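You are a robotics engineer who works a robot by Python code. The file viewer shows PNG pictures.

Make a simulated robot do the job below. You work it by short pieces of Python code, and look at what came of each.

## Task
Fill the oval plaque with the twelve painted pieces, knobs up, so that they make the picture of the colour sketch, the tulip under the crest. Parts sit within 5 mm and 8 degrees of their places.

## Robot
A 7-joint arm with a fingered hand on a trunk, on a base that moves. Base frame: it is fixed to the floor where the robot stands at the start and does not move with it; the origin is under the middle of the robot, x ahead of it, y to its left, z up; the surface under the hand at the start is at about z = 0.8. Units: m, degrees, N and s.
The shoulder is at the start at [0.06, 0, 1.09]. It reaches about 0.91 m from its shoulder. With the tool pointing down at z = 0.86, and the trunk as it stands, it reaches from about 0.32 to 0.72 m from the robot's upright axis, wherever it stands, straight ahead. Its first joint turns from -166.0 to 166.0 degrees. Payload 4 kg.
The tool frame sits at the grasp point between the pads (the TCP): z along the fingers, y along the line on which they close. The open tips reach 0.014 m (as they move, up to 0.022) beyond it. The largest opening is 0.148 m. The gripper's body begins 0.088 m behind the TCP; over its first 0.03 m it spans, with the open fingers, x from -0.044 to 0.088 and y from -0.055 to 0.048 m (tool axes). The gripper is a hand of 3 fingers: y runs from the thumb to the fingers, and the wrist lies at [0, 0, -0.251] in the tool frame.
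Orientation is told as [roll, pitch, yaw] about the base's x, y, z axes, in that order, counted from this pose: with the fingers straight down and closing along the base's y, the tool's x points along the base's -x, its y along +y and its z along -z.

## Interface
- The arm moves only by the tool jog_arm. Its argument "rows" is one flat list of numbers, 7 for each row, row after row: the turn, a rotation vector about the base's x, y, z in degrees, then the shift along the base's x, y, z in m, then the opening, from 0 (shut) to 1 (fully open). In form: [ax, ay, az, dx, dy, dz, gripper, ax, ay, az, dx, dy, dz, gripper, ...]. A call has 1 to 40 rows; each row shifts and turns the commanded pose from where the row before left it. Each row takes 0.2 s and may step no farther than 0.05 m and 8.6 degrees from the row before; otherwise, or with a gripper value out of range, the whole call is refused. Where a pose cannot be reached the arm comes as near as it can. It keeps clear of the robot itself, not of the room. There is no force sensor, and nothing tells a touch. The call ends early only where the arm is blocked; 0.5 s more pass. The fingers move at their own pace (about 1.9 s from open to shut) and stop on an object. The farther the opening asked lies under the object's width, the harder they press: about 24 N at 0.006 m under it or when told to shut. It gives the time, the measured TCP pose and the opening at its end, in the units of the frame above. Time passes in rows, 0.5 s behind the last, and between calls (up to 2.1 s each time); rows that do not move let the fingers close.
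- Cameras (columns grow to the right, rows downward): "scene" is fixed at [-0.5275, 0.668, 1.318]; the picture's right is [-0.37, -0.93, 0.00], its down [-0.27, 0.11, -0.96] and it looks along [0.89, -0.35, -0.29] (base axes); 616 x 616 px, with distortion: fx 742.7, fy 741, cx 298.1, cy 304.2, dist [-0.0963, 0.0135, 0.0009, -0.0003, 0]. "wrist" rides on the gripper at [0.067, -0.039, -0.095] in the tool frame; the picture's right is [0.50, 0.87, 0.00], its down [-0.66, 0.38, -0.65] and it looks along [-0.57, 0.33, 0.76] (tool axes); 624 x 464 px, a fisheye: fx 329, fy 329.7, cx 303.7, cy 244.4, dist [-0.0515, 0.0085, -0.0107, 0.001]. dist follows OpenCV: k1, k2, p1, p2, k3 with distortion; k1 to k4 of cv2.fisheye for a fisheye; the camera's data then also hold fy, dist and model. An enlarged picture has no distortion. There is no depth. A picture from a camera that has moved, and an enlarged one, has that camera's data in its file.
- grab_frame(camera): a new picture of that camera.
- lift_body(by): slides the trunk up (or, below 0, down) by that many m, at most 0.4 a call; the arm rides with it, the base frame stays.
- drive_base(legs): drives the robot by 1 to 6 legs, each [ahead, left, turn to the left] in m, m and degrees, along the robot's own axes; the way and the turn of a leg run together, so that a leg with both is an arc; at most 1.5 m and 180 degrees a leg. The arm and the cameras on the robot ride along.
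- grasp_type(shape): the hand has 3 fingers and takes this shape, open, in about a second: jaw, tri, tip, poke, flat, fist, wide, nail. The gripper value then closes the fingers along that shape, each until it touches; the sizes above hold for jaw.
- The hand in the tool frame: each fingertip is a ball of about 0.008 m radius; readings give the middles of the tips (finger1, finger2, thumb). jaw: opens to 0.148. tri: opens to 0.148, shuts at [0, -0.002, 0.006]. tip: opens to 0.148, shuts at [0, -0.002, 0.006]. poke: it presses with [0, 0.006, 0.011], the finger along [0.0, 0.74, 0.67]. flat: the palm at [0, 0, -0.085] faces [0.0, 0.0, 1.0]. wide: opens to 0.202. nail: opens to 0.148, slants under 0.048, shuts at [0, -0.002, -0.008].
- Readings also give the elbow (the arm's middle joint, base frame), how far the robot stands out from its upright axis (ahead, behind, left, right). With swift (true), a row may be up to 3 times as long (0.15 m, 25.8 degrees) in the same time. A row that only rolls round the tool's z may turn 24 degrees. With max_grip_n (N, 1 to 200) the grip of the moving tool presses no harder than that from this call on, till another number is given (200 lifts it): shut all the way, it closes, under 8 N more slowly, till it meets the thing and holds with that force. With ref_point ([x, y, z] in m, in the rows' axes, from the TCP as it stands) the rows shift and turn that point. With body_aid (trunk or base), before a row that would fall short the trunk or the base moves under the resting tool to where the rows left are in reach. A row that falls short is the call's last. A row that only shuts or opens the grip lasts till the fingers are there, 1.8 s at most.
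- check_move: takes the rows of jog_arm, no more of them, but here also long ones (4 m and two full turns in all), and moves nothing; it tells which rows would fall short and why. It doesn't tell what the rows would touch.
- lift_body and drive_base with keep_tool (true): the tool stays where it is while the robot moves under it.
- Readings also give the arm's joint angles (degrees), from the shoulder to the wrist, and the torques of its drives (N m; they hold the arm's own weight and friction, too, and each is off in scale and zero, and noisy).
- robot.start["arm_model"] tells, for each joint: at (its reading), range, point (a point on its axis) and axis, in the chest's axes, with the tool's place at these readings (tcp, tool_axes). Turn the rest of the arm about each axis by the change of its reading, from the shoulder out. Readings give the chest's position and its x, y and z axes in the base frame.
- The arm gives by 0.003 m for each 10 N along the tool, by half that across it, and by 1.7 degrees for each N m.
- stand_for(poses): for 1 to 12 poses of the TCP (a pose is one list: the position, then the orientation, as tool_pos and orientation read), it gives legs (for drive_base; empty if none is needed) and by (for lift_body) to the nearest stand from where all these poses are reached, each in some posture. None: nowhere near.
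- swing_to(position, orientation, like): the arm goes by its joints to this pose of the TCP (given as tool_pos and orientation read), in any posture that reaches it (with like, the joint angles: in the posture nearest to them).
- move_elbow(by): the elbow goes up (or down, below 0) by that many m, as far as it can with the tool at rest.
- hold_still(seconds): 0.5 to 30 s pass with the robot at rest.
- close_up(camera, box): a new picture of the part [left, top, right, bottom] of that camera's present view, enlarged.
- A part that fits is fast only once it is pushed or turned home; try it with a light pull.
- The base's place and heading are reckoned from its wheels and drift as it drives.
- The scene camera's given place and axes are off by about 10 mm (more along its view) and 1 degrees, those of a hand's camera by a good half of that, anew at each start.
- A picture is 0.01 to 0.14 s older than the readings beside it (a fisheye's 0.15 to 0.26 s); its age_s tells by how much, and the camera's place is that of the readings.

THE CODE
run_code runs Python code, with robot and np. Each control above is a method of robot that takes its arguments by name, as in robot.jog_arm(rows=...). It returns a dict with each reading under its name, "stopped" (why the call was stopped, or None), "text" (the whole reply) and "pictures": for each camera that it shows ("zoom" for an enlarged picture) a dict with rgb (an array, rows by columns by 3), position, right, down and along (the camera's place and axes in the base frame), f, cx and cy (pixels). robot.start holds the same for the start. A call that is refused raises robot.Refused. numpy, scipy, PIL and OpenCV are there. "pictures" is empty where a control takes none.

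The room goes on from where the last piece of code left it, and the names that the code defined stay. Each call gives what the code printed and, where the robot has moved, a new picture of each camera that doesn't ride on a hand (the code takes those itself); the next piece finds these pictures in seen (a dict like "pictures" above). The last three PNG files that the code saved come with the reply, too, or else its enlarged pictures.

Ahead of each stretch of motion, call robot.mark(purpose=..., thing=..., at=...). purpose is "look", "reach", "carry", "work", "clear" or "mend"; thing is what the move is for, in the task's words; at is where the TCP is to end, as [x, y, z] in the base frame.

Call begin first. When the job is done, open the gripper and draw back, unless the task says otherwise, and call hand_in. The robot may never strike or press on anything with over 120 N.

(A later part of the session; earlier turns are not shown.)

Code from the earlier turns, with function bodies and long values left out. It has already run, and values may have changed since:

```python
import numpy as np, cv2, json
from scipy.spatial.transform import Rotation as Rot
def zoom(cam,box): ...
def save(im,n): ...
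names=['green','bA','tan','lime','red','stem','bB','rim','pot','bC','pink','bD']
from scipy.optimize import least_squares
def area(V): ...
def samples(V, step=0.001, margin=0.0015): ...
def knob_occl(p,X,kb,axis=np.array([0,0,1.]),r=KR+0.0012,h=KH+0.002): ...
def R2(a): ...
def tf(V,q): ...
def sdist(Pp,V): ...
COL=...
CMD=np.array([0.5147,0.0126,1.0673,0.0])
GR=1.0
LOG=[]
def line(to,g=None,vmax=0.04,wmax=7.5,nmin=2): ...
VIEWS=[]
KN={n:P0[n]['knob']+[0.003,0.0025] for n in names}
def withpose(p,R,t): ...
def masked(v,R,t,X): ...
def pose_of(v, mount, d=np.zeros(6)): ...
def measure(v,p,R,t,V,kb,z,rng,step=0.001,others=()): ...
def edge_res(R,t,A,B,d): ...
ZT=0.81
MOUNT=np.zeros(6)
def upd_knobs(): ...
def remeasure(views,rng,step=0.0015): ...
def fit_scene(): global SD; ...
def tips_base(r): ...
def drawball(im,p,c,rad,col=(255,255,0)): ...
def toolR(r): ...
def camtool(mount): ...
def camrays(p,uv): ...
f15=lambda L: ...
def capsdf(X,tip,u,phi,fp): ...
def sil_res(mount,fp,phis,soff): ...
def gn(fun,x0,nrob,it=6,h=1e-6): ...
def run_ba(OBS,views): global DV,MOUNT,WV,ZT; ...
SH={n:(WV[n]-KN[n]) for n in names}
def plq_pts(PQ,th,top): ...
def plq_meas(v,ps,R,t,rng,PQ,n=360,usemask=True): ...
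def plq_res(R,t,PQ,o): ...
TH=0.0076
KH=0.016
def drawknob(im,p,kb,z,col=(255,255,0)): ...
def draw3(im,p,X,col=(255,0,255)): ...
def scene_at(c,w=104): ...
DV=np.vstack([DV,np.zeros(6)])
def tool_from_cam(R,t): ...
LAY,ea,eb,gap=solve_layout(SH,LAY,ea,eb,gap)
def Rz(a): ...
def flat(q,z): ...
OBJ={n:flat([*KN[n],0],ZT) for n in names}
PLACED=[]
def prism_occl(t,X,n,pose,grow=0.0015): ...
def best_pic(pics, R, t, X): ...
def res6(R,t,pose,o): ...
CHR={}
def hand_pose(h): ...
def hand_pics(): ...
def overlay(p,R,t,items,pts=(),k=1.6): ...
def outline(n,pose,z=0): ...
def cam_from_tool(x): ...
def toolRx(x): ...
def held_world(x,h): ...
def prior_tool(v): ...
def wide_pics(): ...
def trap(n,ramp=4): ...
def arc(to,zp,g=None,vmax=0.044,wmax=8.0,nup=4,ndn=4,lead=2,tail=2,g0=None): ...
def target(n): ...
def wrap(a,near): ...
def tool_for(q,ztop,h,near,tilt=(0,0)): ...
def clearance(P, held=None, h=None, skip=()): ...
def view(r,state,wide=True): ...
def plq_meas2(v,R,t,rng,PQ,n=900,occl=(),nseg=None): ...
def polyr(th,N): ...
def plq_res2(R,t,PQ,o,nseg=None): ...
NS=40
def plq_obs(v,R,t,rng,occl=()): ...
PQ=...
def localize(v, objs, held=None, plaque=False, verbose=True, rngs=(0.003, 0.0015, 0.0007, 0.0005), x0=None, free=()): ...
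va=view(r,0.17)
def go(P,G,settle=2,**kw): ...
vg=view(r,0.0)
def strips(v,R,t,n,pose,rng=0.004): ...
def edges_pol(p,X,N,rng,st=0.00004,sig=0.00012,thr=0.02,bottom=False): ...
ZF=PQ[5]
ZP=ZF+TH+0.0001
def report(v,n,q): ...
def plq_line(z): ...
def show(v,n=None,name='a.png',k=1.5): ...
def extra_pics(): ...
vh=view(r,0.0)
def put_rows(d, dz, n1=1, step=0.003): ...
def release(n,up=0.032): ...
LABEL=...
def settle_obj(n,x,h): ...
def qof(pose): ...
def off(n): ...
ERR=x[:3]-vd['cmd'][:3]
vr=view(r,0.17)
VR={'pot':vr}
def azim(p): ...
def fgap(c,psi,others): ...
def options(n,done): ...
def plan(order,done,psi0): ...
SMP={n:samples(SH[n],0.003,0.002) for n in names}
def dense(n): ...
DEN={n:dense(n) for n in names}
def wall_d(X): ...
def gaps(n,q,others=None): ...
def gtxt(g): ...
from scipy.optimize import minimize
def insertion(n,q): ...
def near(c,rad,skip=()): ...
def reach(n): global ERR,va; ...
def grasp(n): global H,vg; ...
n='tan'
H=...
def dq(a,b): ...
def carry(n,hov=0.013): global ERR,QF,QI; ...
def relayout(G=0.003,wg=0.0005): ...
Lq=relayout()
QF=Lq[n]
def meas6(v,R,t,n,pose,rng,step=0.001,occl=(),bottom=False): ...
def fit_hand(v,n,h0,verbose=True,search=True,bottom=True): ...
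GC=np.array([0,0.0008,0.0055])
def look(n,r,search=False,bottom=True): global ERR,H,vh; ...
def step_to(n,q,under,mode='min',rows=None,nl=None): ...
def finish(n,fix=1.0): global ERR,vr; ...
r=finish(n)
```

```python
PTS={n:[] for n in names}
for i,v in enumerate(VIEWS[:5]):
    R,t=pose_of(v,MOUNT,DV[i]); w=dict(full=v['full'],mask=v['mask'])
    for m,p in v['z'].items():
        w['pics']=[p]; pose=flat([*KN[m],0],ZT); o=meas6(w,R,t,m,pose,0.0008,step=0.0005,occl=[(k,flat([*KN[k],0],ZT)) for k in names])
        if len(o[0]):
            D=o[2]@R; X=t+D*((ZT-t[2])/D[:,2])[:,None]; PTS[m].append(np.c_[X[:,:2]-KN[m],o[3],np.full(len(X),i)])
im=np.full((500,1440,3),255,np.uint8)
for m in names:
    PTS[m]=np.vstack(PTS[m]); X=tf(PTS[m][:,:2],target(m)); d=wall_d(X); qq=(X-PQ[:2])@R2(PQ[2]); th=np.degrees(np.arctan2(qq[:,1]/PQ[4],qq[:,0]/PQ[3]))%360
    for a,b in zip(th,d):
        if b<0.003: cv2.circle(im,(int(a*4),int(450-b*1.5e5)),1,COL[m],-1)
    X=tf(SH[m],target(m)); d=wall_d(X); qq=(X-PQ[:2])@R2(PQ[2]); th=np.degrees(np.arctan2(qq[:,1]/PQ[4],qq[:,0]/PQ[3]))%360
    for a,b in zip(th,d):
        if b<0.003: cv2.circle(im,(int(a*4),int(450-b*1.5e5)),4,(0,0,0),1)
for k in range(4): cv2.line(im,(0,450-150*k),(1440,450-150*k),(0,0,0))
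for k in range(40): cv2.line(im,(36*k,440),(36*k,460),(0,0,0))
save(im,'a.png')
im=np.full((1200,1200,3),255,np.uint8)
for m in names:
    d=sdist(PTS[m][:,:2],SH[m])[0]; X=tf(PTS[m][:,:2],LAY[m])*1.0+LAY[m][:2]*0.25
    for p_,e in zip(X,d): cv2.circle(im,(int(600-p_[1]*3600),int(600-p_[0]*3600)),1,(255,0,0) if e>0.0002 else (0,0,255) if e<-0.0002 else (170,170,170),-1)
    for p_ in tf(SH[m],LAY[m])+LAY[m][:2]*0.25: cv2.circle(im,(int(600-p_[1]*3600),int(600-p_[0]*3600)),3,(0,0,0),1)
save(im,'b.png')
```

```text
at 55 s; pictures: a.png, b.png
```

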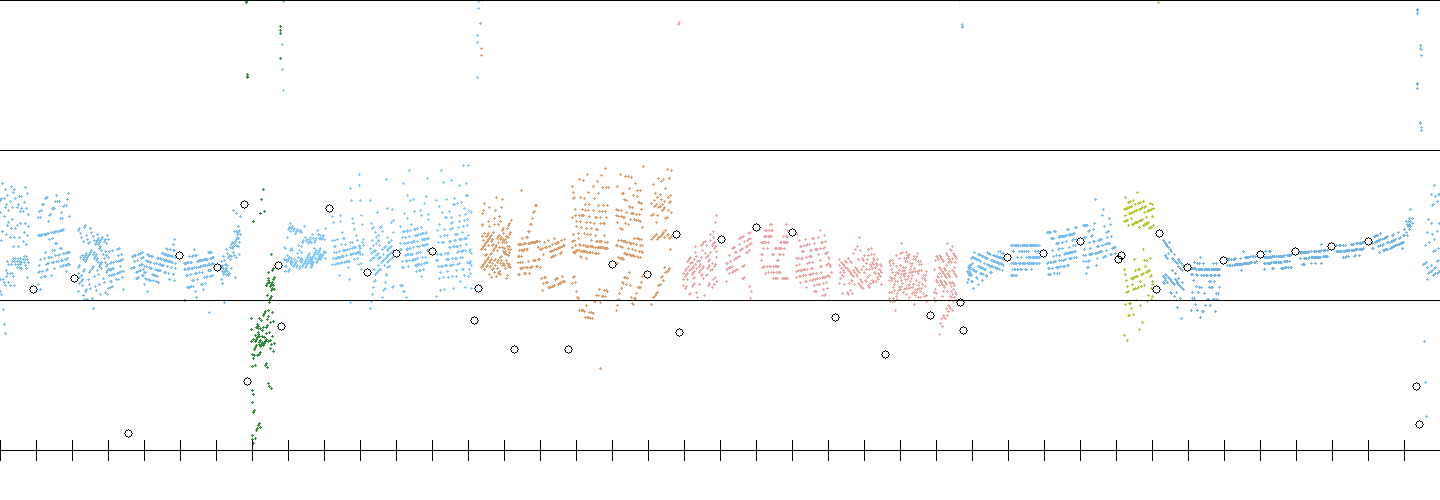

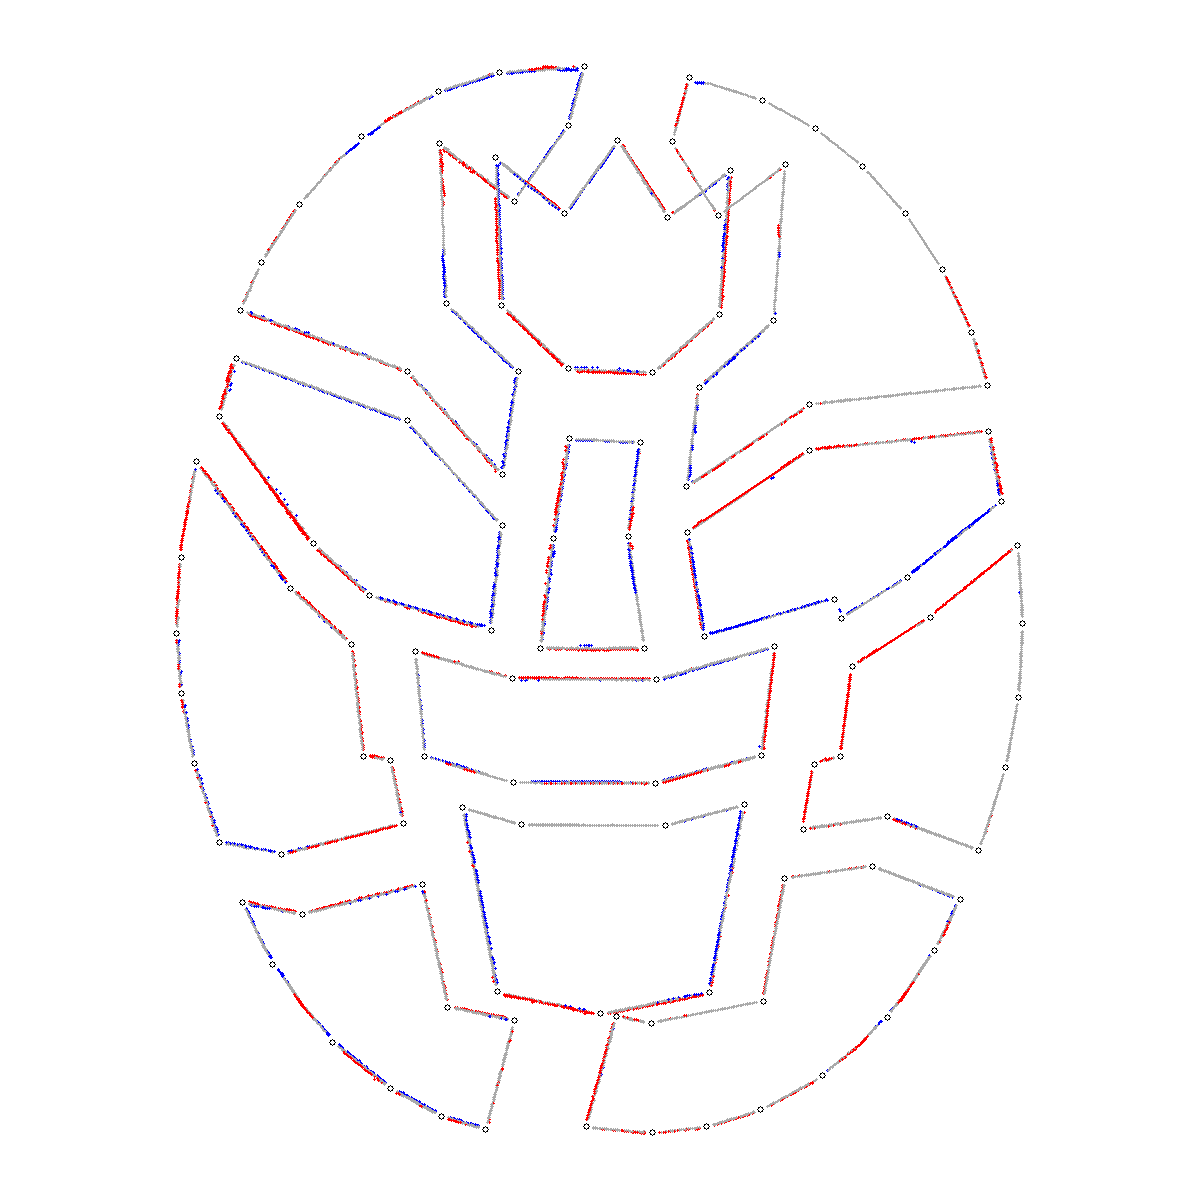

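```python
SH_old={m:SH[m].copy() for m in names}; LAY_old=dict(LAY)
def to_plq(X): q=(X-PQ[:2])@R2(PQ[2]); return np.arctan2(q[:,1]/PQ[4],q[:,0]/PQ[3])
thk=np.arange(NS)*2*np.pi/NS; INS=plq_pts(PQ,thk,np.zeros(NS)); INS=(INS[0]-INS[1]*0.0013)[:,:2]
for m in names:
    q=target(m); V=tf(SH[m],q); on=wall_d(V)<0.0022; arcv=np.zeros(len(V),bool)
    if on.sum()>=2:
        k=[i for i in range(len(V)) if on[i] and not on[i-1]][0]; V=np.roll(V,-k,0); on=np.roll(on,-k); j=int(np.argmin(on))-1
        t0,t1=to_plq(V[[0,j]]); sg=np.sign(area(V)); span=(sg*(t1-t0))%(2*np.pi); rel=(sg*(thk-t0))%(2*np.pi)
        idx=[i for i in np.argsort(rel) if 0.02<rel[i]<span-0.02]; V=np.vstack([V[:1],INS[idx],V[j:]]); arcv=np.zeros(len(V),bool); arcv[1:1+len(idx)]=True
    U0=(V-q[:2])@R2(q[2]); M=PTS[m][:,:2]; e=sdist(M,U0)[1]
    def res(x):
        U=x.reshape(-1,2); A=U[e]; d=U[(e+1)%len(U)]-A; d=d/np.linalg.norm(d,axis=1,keepdims=True); dU=U-U0
        reg=dU*0.5
        if arcv.any(): reg=np.where(arcv[:,None],(dU-dU[arcv].mean(0))*8+dU*0.5,reg)
        return np.r_[(M[:,0]-A[:,0])*d[:,1]-(M[:,1]-A[:,1])*d[:,0],reg.ravel()]*1000
    SH[m]=least_squares(res,U0.ravel(),loss='soft_l1',f_scale=0.2,x_scale=1e-3).x.reshape(-1,2)
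SMP={m:samples(SH[m],0.003,0.002) for m in names}; DEN={m:dense(m) for m in names}
def solve_layout2():
    global gap
    N0={n:target(n) for n in names}; Wd={n:tf(SH[n],N0[n]) for n in names}; pairs=[]; rims=[]
    for n in names:
        X=tf(SMP[n][2],N0[n]); N=SMP[n][3]@R2(N0[n][2]).T
        D=np.array([sdist(X+N*0.0015,Wd[m])[0] if m!=n else np.full(len(X),9) for m in names]+[wall_d(X+N*0.0015)]); k=D.argmin(0)
        for j,m in enumerate(names):
            idx=np.where((k==j)&(D.min(0)<0.001))[0]
            if len(idx): pairs.append((n,m,idx,sdist(X[idx],Wd[m])[1]))
        idx=np.where(k==12)[0]
        if len(idx): rims.append((n,idx))
    def res(x):
        Q=dict(zip(names,x[:36].reshape(-1,3))); r=[]
        for n,m,idx,e in pairs:
            X=tf(SMP[n][2][idx],Q[n]); U=tf(SH[m],Q[m]); A=U[e]; d=U[(e+1)%len(U)]-A; d/=np.linalg.norm(d,axis=1,keepdims=True)
            r.append(np.sign(area(U))*((X-A)[:,0]*d[:,1]-(X-A)[:,1]*d[:,0])-x[36])
        for n,idx in rims: r.append(1.41*(wall_d(tf(SMP[n][2][idx],Q[n]))-x[37]))
        return np.concatenate(r)*1000
    s=least_squares(res,np.r_[np.array([N0[n] for n in names]).ravel(),gap,gap],loss='soft_l1',f_scale=0.3,x_scale=np.r_[np.tile([1e-3,1e-3,2e-2],12),1e-3,1e-3]); gap=s.x[36]
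    print('gaps',s.x[36:],'rms',s.fun.std())
    for n,q in zip(names,s.x[:36].reshape(-1,3)): LAY[n]=np.r_[(q[:2]-PQ[:2])@R2(PQ[2]),q[2]-PQ[2]]
solve_layout2()
for m in names:
    X=tf(DEN[m],target(m)); g={'wall':wall_d(X).min()}
    for k in names:
        if k!=m: g[k]=sdist(X,tf(SH[k],target(k)))[0].min()
    print(m,len(SH[m]),np.round(dq(LAY[m],LAY_old[m])*[1e3,1e3,57.3],2),gtxt(g))
def grasp(n):
    global H,vg
    x=va['x']; kb=OBJ[n][1]; E_=np.r_[ERR[:2]+[-0.0003,0],ERR[2]+0.0007]; T=np.r_[kb+[0,0,0.0162]-toolRx(x)@[0,0.0008,0]-E_,CMD[3]]
    s=trap(5,2)[1:]; P=[np.r_[CMD[:2]+(T[:2]-CMD[:2])*min(1,2*k),CMD[2]+(T[2]-CMD[2])*k,T[3]] for k in s]
    r=go(P+[T,T],[GR]*(len(P)+1)+[0.0],settle=1,max_grip_n=5); print(r['fingertips'])
    vg=view(r,0.0); H,o=fit_hand(vg,n,[0,0.0008,0.016,0,0,qof(OBJ[n])[2]-x[5]])
    R,t=camtool(MOUNT); save(overlay(zoom('wrist',[160,50,470,360]),R,t,[(outline(n,hand_pose(H)),(255,0,255))],[o[2]],1.4),'g.png'); return r
ERRS=np.array([0.0,0.001,-0.0008])
n='pink'; r=reach(n); show(va)
```

```text
gaps [0.00130628 0.00128955] rms 0.10137400240487385
green 7 [-0.19 -0.4  -0.05] {'wall': 0.86, 'bA': 1.06, 'stem': 1.26, 'rim': 0.04, 'bC': 1.12}
bA 16 [-0.18  0.08  0.18] {'wall': 1.19, 'green': 1.07, 'red': 1.08, 'stem': 1.21, 'bB': 1.41}
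tan 11 [-0.08  0.01 -0.13] {'wall': 1.25, 'pot': 1.06, 'bC': 1.26, 'pink': 1.24}
lime 9 [ 0.02 -0.03 -0.06] {'wall': 1.13, 'stem': 1.25, 'bB': 1.17, 'rim': 0.44, 'bD': 1.13}
red 9 [0.16 0.39 0.12] {'bA': 1.11, 'stem': 1.31, 'bB': 1.12}
stem 6 [ 0.24 -0.04  0.37] {'green': 1.27, 'bA': 1.21, 'lime': 1.25, 'red': 1.33, 'bB': 0.83, 'rim': 1.3}
bB 16 [0.19 0.2  0.01] {'wall': 1.23, 'bA': 1.41, 'lime': 1.18, 'red': 1.14, 'stem': 1.23}
rim 8 [0.09 0.24 0.26] {'green': 0.15, 'lime': 0.34, 'stem': 1.29, 'pot': 1.13, 'bC': 1.15, 'bD': 1.17}
pot 7 [0.27 0.02 0.24] {'tan': 1.04, 'rim': 1.16, 'bC': 1.26, 'pink': 1.18, 'bD': 1.37}
bC 14 [-0.06  0.05 -0.01] {'wall': 1.01, 'green': 1.14, 'tan': 1.25, 'rim': 1.15, 'pot': 1.27}
pink 15 [0.18 0.   0.15] {'wall': 0.91, 'tan': 1.23, 'pot': 1.19, 'bD': 1.23}
bD 12 [ 0.14  0.01 -0.16] {'wall': 1.26, 'lime': 1.13, 'rim': 1.18, 'pot': 1.37, 'pink': 1.23}
17 (np.float64(0.0119), ('finger-knob', 'pink', 16))
t 59.0 stopped None cmd [ 0.5182  0.2505  0.8534 -5.    ] err mm [-0.2 -1.5  0.9] ori [0.0, -0.3, -5.3] w 0.0244 q [-27.0, 31.2, 7.9, 117.2, -7.9, 32.0, -44.3]
hand at [0.5191 0.2513 0.853 ] [ 0.13 -0.15 -5.2 ] true-cmd [ 0.94  0.8  -0.44] -0.2 sd [0.13 0.15 0.13 0.05 0.06 0.05] n {'stem': 23, 'bB': 118, 'rim': 82, 'bC': 92, 'bD': 114, 'pink': 136}  mad 0.05
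   pink moved [ 0.05 -0.23] -0.07 sd [0.13 0.15 0.13]
knob from tool axis mm [ -0.89  -0.03 -38.36]
at 59 s; pictures: scene, a.png
```

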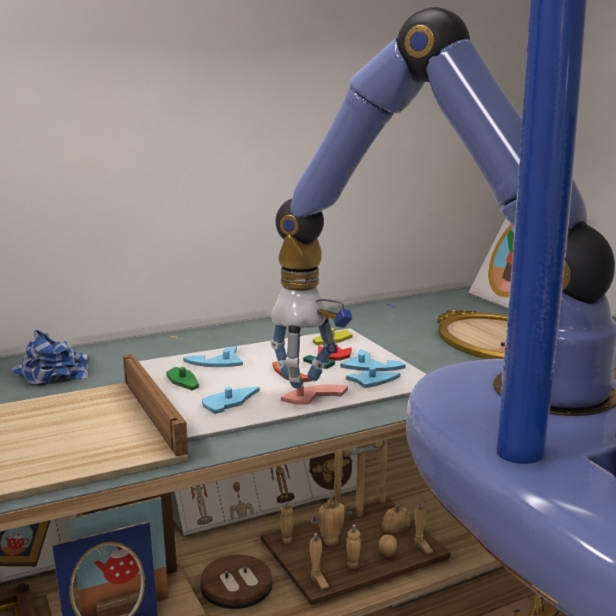

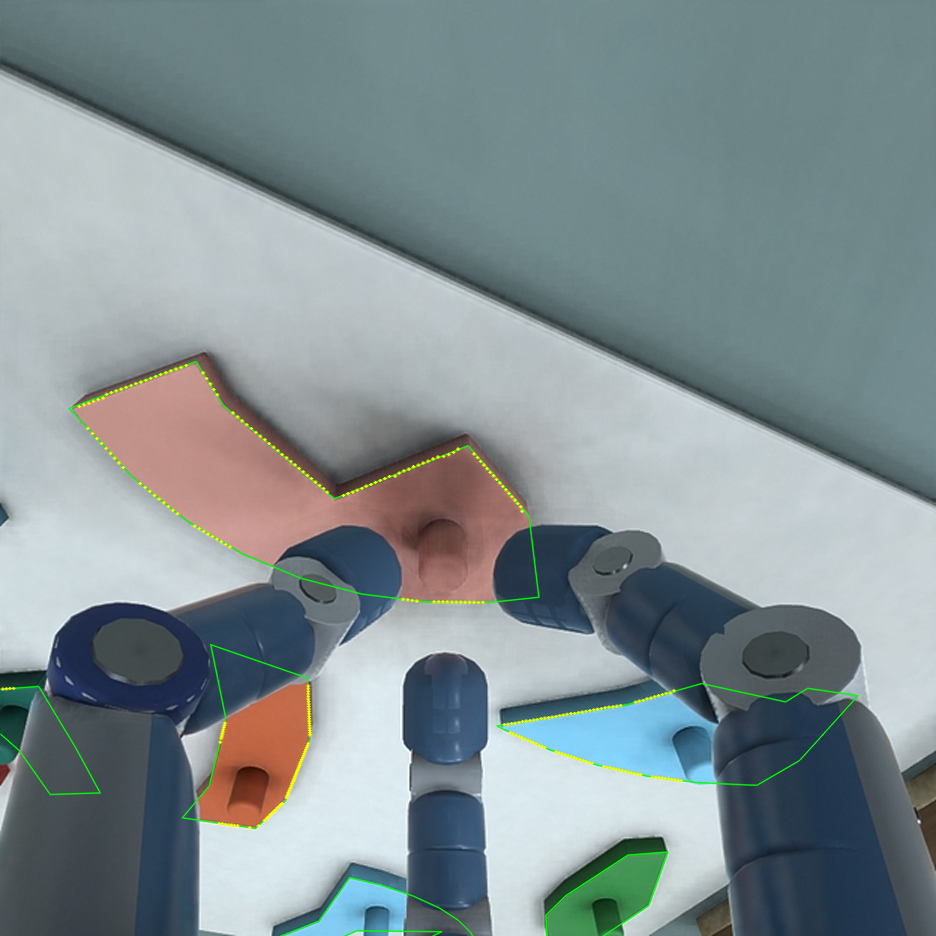

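```python
TILT=np.zeros(2)
def Rcmd(yaw,tilt): return Rot.from_rotvec([tilt[0],tilt[1],0])*Rot.from_rotvec([0,0,np.radians(yaw)])
def send(P,G,tilt=None,**kw):
    global CMD,GR,TILT
    rows=[];c=CMD.copy(); t0=TILT.copy(); t1=TILT if tilt is None else np.asarray(tilt,float); tl=t0; k=max(1,len(P)-3); S=np.r_[trap(k,k/2)[1:],np.ones(len(P)-k)]
    for p,g,s in zip(P,G,S):
        p=np.asarray(p,float); tn=t0+(t1-t0)*s; w=(Rcmd(p[3],tn)*Rcmd(c[3],tl).inv()).as_rotvec(degrees=True); d=p-c
        rows+=[float(a) for a in (*w,*d[:3],g)]; c=p.copy(); tl=tn
    r=robot.jog_arm(rows=rows,**kw); CMD=c; GR=G[-1]; TILT=t1.copy()
    LOG.append((CMD.copy(),GR,{k:v for k,v in r.items() if k not in('pictures','text')}))
    print('t',r['t'],'stopped',r['stopped'],'cmd',np.round(CMD,4),'err mm',np.round((np.array(r['tool_pos'])-CMD[:3])*1000,1),'ori',r['orientation'],'w',r['grip_width'],'q',r['joint angles'])
    assert r['stopped'] is None, r['text']
    return r
def ok_grip(r): return 0.007<r['grip_width']<0.0125 and 0.0148<H[2]<0.0174
r=grasp(n); assert ok_grip(r)
r=carry(n,hov=0.019); show(vh,n)
```

```text
t 61.5 stopped None cmd [ 0.5175  0.2497  0.8305 -5.    ] err mm [ 0.6 -1.3  0.9] ori [0.0, -0.2, -5.3] w 0.0067 q [-27.3, 34.2, 7.3, 117.3, -8.6, 28.9, -43.9]
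[[0.0101, 0.0052, 0.0058], [-0.0101, 0.0061, 0.0053], [0.0001, -0.0121, 0.0058]]
in hand pink n 360 good 282 mad mm 0.076 xyz [ 0.59  0.96 16.58] tilt,yaw [0.52 0.22 4.7 ] sd [0.14 0.11 0.23 0.23 0.32 0.15]
Traceback (most recent call last):
  File "code51", line 16, in <module>
    r=grasp(n); assert ok_grip(r)
                       ~~~~~~~^^^
AssertionError
at 61 s; pictures: scene, g.png
```

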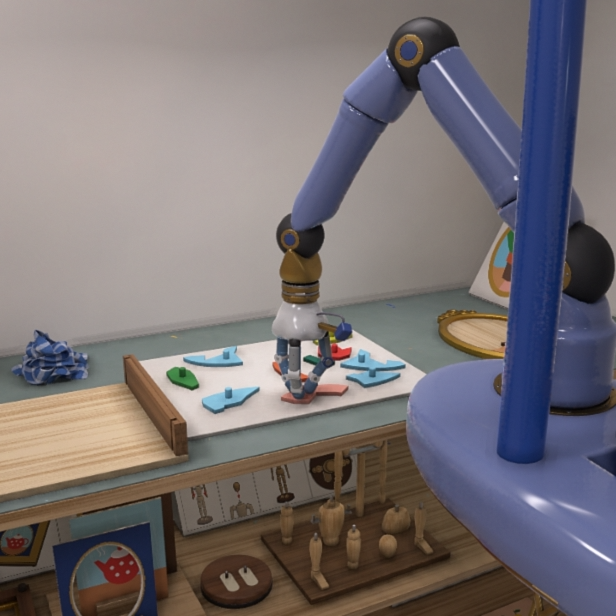

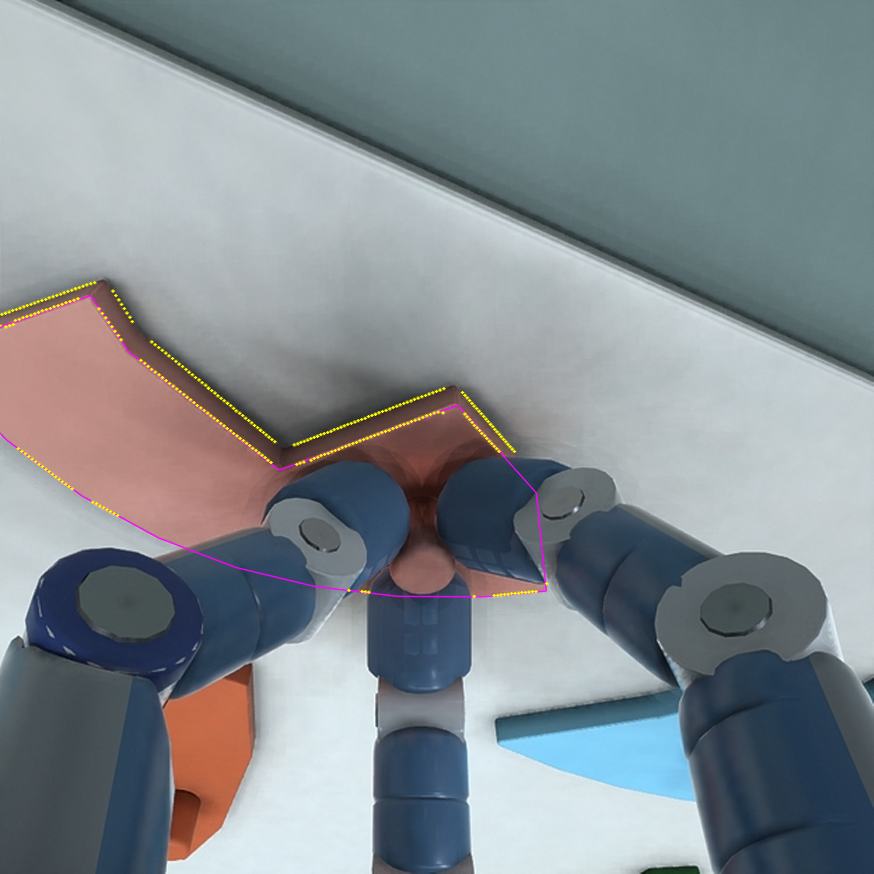

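```python
q=relayout()[n]
robot.mark(purpose='carry',thing=LABEL[n],at=[float(q[0]),float(q[1]),0.828])
r=go(*line(CMD+[0,0,0.006,0])); print(r['fingertips']); w=view(r,0.0); H,o=fit_hand(w,n,H,search=True)
r=robot.hold_still(seconds=1.5); w=view(r,0.0); H,o=fit_hand(w,n,H,search=False); print(r['grip_width'],r['fingertips'])
R,t=camtool(MOUNT); save(overlay(zoom('wrist',[100,30,470,400]),R,t,[(outline(n,hand_pose(H)),(255,0,255))],[o[2]],1.4),'g.png')
save(scene_at([0.52,0.225,0.825],90)['rgb'],'a.png')
```

```text
t 62.7 stopped None cmd [ 0.5175  0.2497  0.8365 -5.    ] err mm [-1.  -2.8 -0.2] ori [0.0, -0.3, -5.3] w 0.0068 q [-27.1, 33.5, 7.5, 117.4, -8.6, 29.5, -44.0]
[[0.0101, 0.0052, 0.0058], [-0.0101, 0.0061, 0.0053], [0.0001, -0.0121, 0.0058]]
in hand pink n 364 good 310 mad mm 0.073 xyz [ 0.67  0.97 16.23] tilt,yaw [0.57 0.15 4.5 ] sd [0.14 0.1  0.22 0.21 0.31 0.14]
in hand pink n 364 good 310 mad mm 0.065 xyz [ 0.65  0.99 16.23] tilt,yaw [0.59 0.14 4.47] sd [0.14 0.11 0.22 0.22 0.31 0.15]
0.0068 [[0.0101, 0.0052, 0.0058], [-0.0101, 0.0061, 0.0053], [0.0001, -0.0121, 0.0058]]
at 64 s; pictures: scene, g.png, a.png
```

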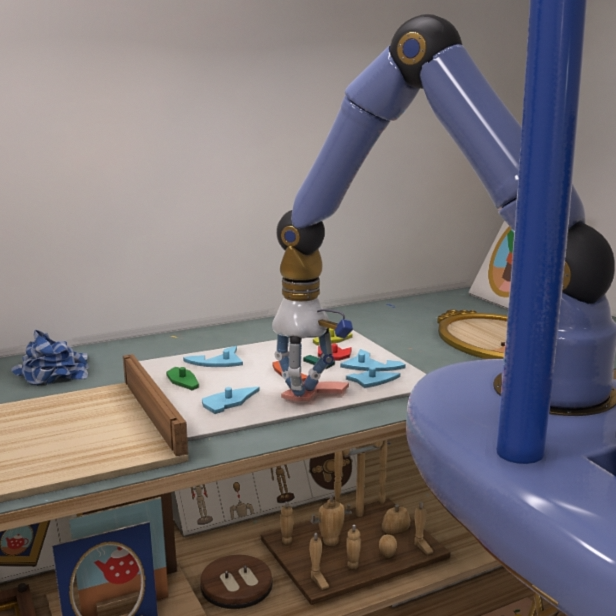

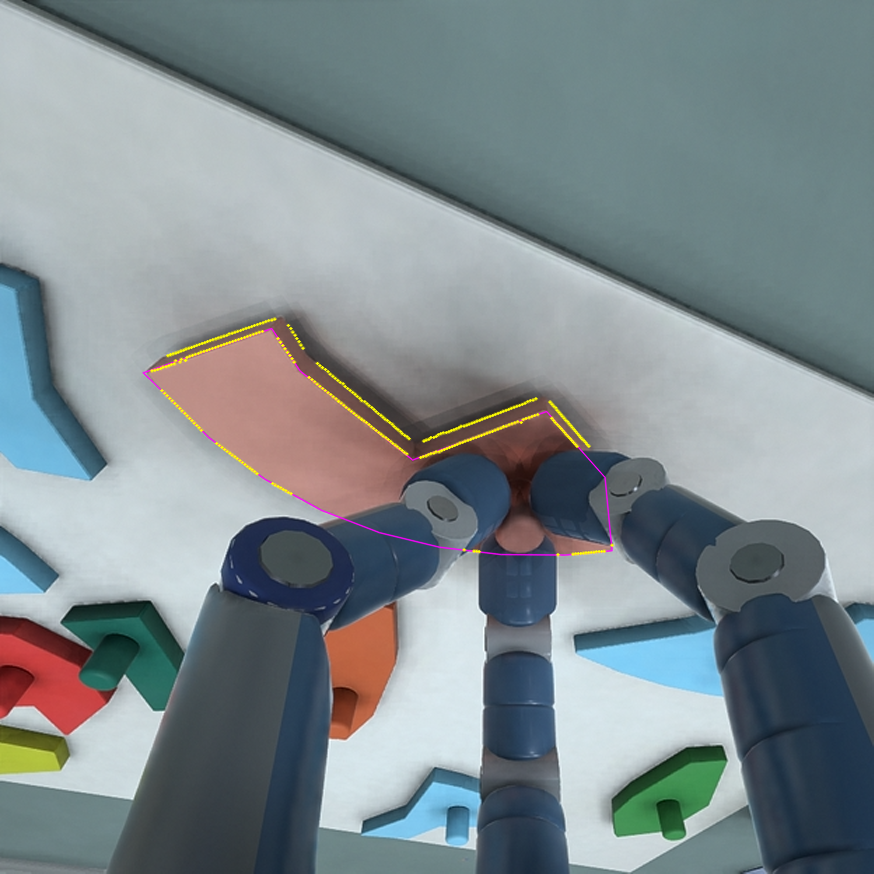

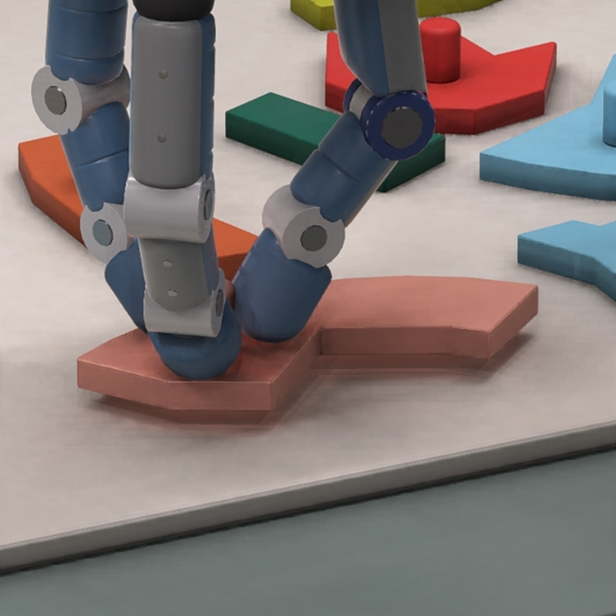

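```python
def ok_grip(r): return 0.0055<r['grip_width']<0.0125 and 0.0148<H[2]<0.0174
r=carry(n,hov=0.014); show(vh,n)
```

```text
final-nominal [-0.6  -0.51 -0.03] {'wall': 0.47, 'pot': 1.72, 'tan': 1.84} 
insert-final [0.83 0.24 0.13] {'wall': 1.11, 'pot': 1.26, 'tan': 1.6}
27 (np.float64(0.0203), ('piece-knob', 'bD', 7))
t 70.2 stopped None cmd [   0.5753   -0.3122    0.8433 -148.1801] err mm [ 0.1 -1.6  0.6] ori [0.0, 0.0, -148.0] w 0.0071 q [22.4, 49.1, -26.7, 89.0, 26.9, 48.5, -1.3]
in hand pink n 360 good 296 mad mm 0.068 xyz [ 0.92  1.28 16.1 ] tilt,yaw [ 0.22 -0.09  5.24] sd [0.13 0.11 0.22 0.23 0.34 0.15]
hand at [ 0.5741 -0.311   0.8427] [  -0.08   -0.03 -147.98] true-cmd [-1.24  1.17 -0.53] 0.2 sd [0.15 0.09 0.14 0.07 0.06 0.08] n {'pot': 139, 'tan': 134} 197 mad 0.031
off final mm [ 2.06 -0.89] deg 1.1 | underside [14.4 15.1] | gaps {'wall': 0.66, 'pot': 0.87, 'tan': 3.21}
at 70 s; pictures: scene, a.png
```

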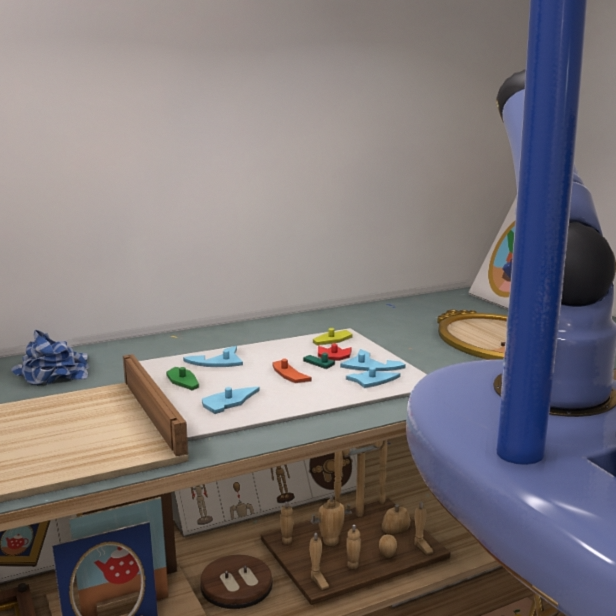

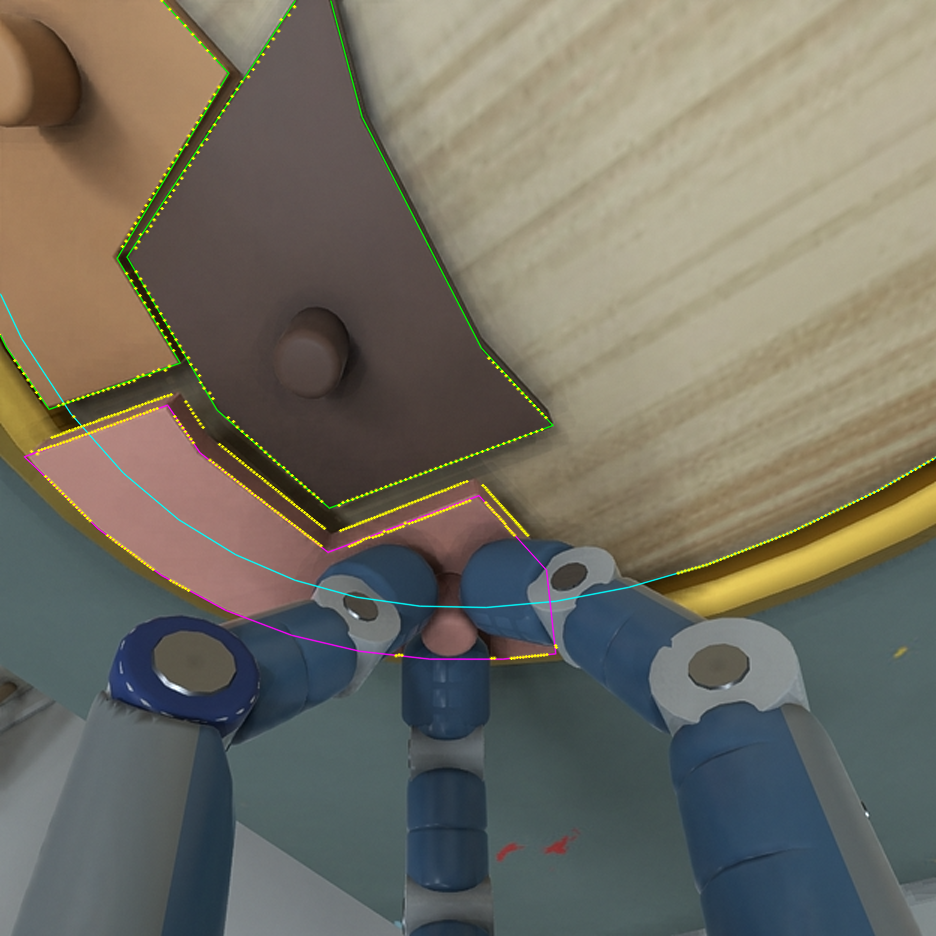

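```python
def best_near(n,q,wy=0.12):
    def f(y):
        qq=q+y*[1e-3,1e-3,np.radians(1)]; g=np.array(list(gaps(n,qq).values()))*1000
        return np.log(np.sum(np.exp(-4*np.r_[g,2.4])))/4+0.03*(y[0]**2+y[1]**2)+wy*y[2]**2+0.01*np.sum((dq(qq,QF)*[1e3,1e3,57.3])**2)
    y=minimize(f,np.zeros(3),method='Nelder-Mead',options=dict(initial_simplex=np.vstack([np.zeros(3),np.eye(3)*0.7]),xatol=0.03,fatol=0.003)).x
    qq=q+y*[1e-3,1e-3,np.radians(1)]; print('  shift',np.round(y,2),gtxt(gaps(n,qq))); return qq
def mingap(n): return min(gaps(n,vh['q']).values())
r=step_to(n,best_near(n,vh['q']),0.0092,rows=4,nl=3)
if mingap(n)>0.0005:
    r=step_to(n,best_near(n,vh['q'],wy=5),0.0035,rows=4,nl=1)
show(vh,n)
```

```text
shift [-0.81  0.93 -0.49] {'wall': 1.11, 'pot': 1.14, 'tan': 2.11}
t 71.5 stopped None cmd [   0.5745   -0.3113    0.838  -148.6692] err mm [ 2.1 -1.2  0.2] ori [0.0, -0.1, -148.5] w 0.0071 q [22.3, 49.5, -26.5, 89.4, 27.3, 47.8, -1.0]
in hand pink n 362 good 301 mad mm 0.061 xyz [ 0.93  1.25 16.08] tilt,yaw [ 0.16 -0.14  5.26] sd [0.14 0.11 0.22 0.23 0.34 0.15]
hand at [ 0.5735 -0.3094  0.8377] [  -0.07   -0.04 -148.4 ] true-cmd [-0.98  1.92 -0.33] 0.27 sd [0.15 0.08 0.13 0.07 0.06 0.09] n {'pot': 138, 'tan': 135} 184 mad 0.035
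off final mm [1.49 0.8 ] deg 0.69 | underside [ 9.5 10. ] | gaps {'wall': 1.09, 'pot': 0.59, 'tan': 1.38}
  shift [-0.2  -0.78 -0.03] {'wall': 1.09, 'pot': 1.14, 'tan': 2.16}
t 72.8 stopped None cmd [   0.5743   -0.3121    0.8321 -148.6945] err mm [ 0.2 -0.5 -0.4] ori [0.0, -0.1, -148.5] w 0.0071 q [22.7, 50.1, -26.2, 89.2, 27.5, 47.2, -1.3]
in hand pink n 202 good 190 mad mm 0.047 xyz [ 1.06  0.94 16.29] tilt,yaw [-0.08 -0.95  5.49] sd [0.2  0.12 0.28 0.24 0.38 0.19]
hand at [ 0.5732 -0.3105  0.8318] [  -0.02   -0.06 -148.41] true-cmd [-1.09  1.59 -0.33] 0.29 sd [0.15 0.08 0.13 0.07 0.07 0.09] n {'pot': 139, 'tan': 130} 171 mad 0.039
off final mm [ 0.99 -0.16] deg 0.92 | underside [3.  3.9] | gaps {'wall': 0.56, 'pot': 1.55, 'tan': 2.57}
at 73 s; pictures: scene, a.png
```

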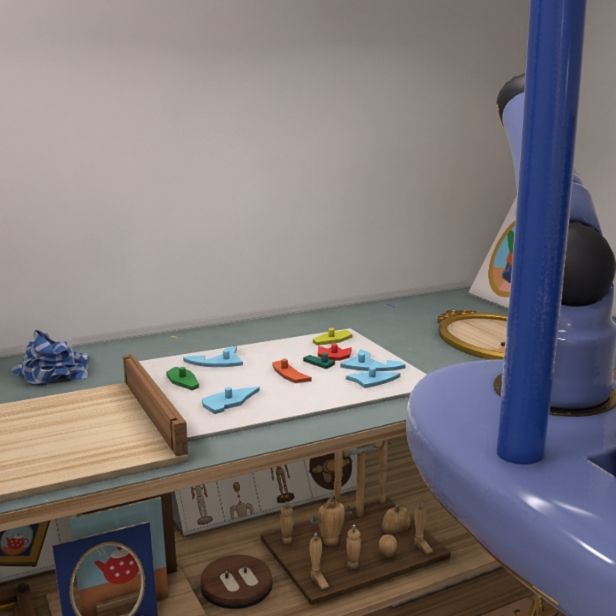

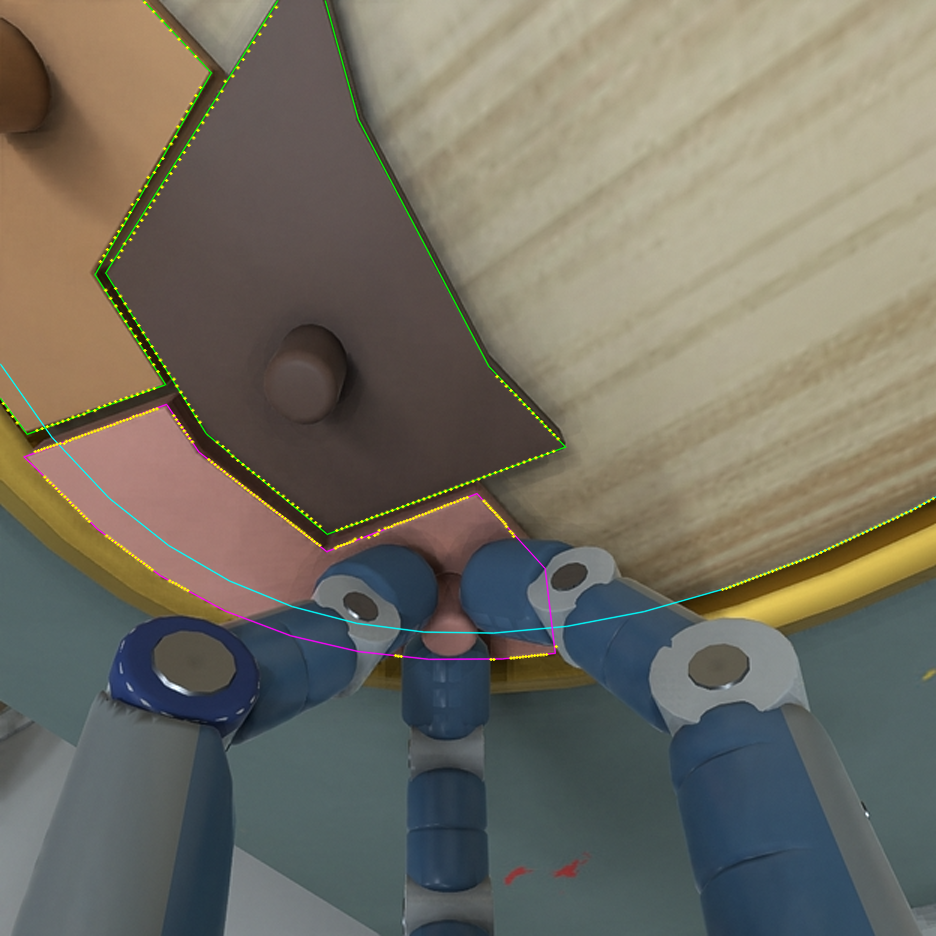

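```python
def step_to(n,q,under,mode='min',rows=None,nl=None):
    d=dq(vh['q'],q); zb=vh['zb'].min() if mode=='min' else vh['zb'].mean(); dz=zb-under
    L=np.linalg.norm(d[:2]); d[:2]*=max(0.6,1-0.0003/max(L,1e-6))     # small side steps overshoot by about 0.3 mm
    k=rows or max(3,int(np.ceil(dz/0.002))); s=trap(k,1.2)[1:]; nl=nl or k; lat=np.r_[trap(nl,nl/2)[1:],np.ones(k-nl)]
    P=[CMD+[-d[0]*a,-d[1]*a,-dz*b,-np.degrees(d[2])*a] for a,b in zip(lat,s)]
    r=go(P,[GR]*k); look(n,r,bottom=under>0.006); return r
def seat(n):
    r=step_to(n,QF,0.0,mode='mean',rows=4,nl=3); assert vh['zb'].max()<0.0018,'not down'
    d=dq(vh['q'],QF); e=np.linalg.norm(tf(SH[n],vh['q'])-tf(SH[n],QF),axis=1).max(); print('worst point off mm',round(e*1000,2))
    return finish(n,fix=0.8 if e>0.0005 else 0.0)
r=seat(n); show(vr)
```

```text
t 74.1 stopped None cmd [   0.5736   -0.3119    0.8285 -149.6176] err mm [ 1.9 -1.1  0.5] ori [0.1, 0.0, -149.6] w 0.0071 q [22.6, 50.5, -26.3, 89.3, 27.9, 46.9, -0.4]
in hand pink n 208 good 198 mad mm 0.032 xyz [ 0.99  1.05 16.39] tilt,yaw [ 0.31 -0.6   5.55] sd [0.19 0.11 0.28 0.23 0.38 0.19]
hand at [ 0.5727 -0.3104  0.8286] [   0.02   -0.02 -149.55] true-cmd [-0.96  1.57  0.09] 0.07 sd [0.15 0.07 0.13 0.07 0.07 0.09] n {'pot': 138, 'tan': 131} 165 mad 0.038
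off final mm [ 0.46 -0.1 ] deg -0.16 | underside [-0.1  0.8] | gaps {'wall': 0.59, 'pot': 1.48, 'tan': 1.67}
worst point off mm 0.66
t 77.0 stopped None cmd [   0.5732   -0.3119    0.8601 -149.493 ] err mm [ 1.1 -0.  -0.1] ori [0.1, 0.0, -149.6] w 0.0245 q [21.7, 47.0, -27.6, 89.6, 26.3, 50.0, 0.6]
hand at [ 0.5718 -0.3094  0.8598] [   0.03    0.06 -149.57] true-cmd [-1.45  2.44 -0.31] -0.07 sd [0.16 0.1  0.13 0.08 0.06 0.08] n {'pot': 139, 'tan': 139, 'pink': 140} 217 mad 0.035
   pink moved [ 0.38 -0.11] 0.28 sd [0.14 0.1  0.13]
pink lies: off nominal (array([-0.05, -0.65]), np.float64(0.2)) off final [ 0.55 -0.14  0.23] {'wall': 0.64, 'pot': 1.68, 'tan': 2.14}
at 77 s; pictures: scene, a.png
```

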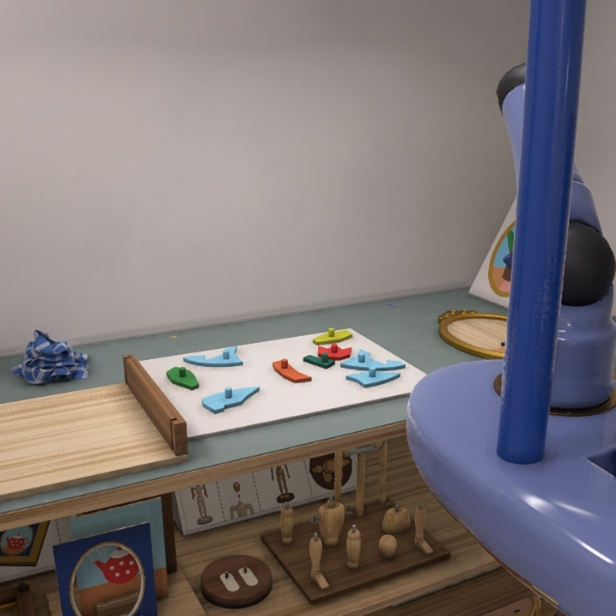

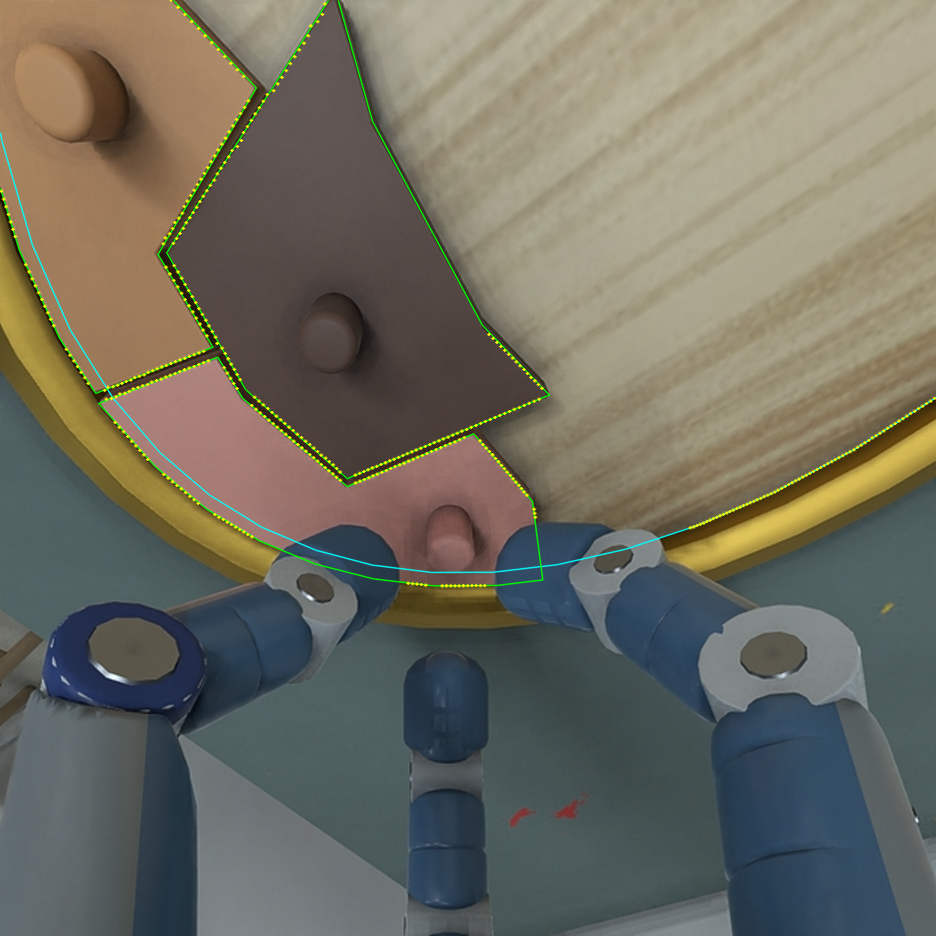

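```python
ERRS=np.array([0.0005,0.0008,-0.0006]); ERRP=np.array([-0.0014,0.0017,-0.0007]); GC=np.array([0.0005,0.001,0.0055])
n='bD'; r=reach(n); show(va,name='r.png',k=1); assert np.linalg.norm((OBJ[n][1]-va['x'][:3])[:2])<0.004
r=grasp(n); assert ok_grip(r)
r=carry(n,hov=0.013); show(vh,n)
```

```text
16 (np.float64(0.0119), ('finger-knob', 'bD', 15))
t 80.7 stopped None cmd [   0.5424    0.1041    0.8532 -150.    ] err mm [ 0.8 -1.4  1.2] ori [0.1, 0.3, -150.2] w 0.0245 q [-34.7, 29.7, -26.3, 124.7, 25.8, 30.5, 49.0]
hand at [0.5426 0.1048 0.8532] [   0.11    0.36 -150.2 ] true-cmd [0.18 0.73 0.05] -0.2 sd [0.08 0.15 0.18 0.09 0.07 0.05] n {'red': 180, 'stem': 107, 'bB': 170, 'rim': 19, 'bD': 91}  mad 0.07
   bD moved [0.19 0.91] 0.22 sd [0.12 0.2  0.18]
knob from tool axis mm [  0.52   0.98 -38.65]
t 82.8 stopped None cmd [   0.5428    0.1057    0.83   -150.    ] err mm [ 1.8 -0.5  1.8] ori [0.0, 0.4, -150.2] w 0.0057 q [-32.6, 33.0, -23.4, 124.4, 28.4, 27.3, 47.2]
[[0.0094, 0.0058, 0.0074], [-0.0123, 0.0071, 0.0061], [0.0002, -0.0114, 0.0067]]
in hand bD n 159 good 131 mad mm 0.07 xyz [-0.26  1.34 16.05] tilt,yaw [ -0.63  -0.51 149.43] sd [0.17 0.19 0.44 0.53 0.63 0.11]
final-nominal [ 0.3  -0.84  0.2 ] {'wall': 0.49, 'pot': 1.91, 'pink': 1.5} 
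insert-final [0.64 0.7  0.33] {'wall': 1.23, 'pot': 1.26, 'pink': 2.03}
21 (np.float64(0.0159), ('piece-knob', 'pink', 20))
t 87.5 stopped None cmd [  0.6251  -0.3267   0.8419 -76.5525] err mm [ 0.7 -1.  -0.7] ori [0.1, 0.0, -76.7] w 0.0084 q [31.9, 53.6, -10.7, 75.0, 11.0, 52.3, -58.4]
in hand bD n 177 good 124 mad mm 0.086 xyz [-0.58  0.9  15.52] tilt,yaw [  0.33  -0.28 150.89] sd [0.17 0.15 0.43 0.48 0.53 0.11]
hand at [ 0.6229 -0.3252  0.8404] [  0.13   0.1  -76.68] true-cmd [-2.22  1.56 -1.49] -0.12 sd [0.09 0.09 0.11 0.03 0.05 0.05] n {'pot': 159, 'tan': 58, 'pink': 105} 385 mad 0.037
off final mm [-0.75  0.19] deg 1.67 | underside [12.7 13. ] | gaps {'wall': -0.28, 'pot': 2.33, 'pink': -0.31}
at 88 s; pictures: scene, r.png, g.png, a.png
```

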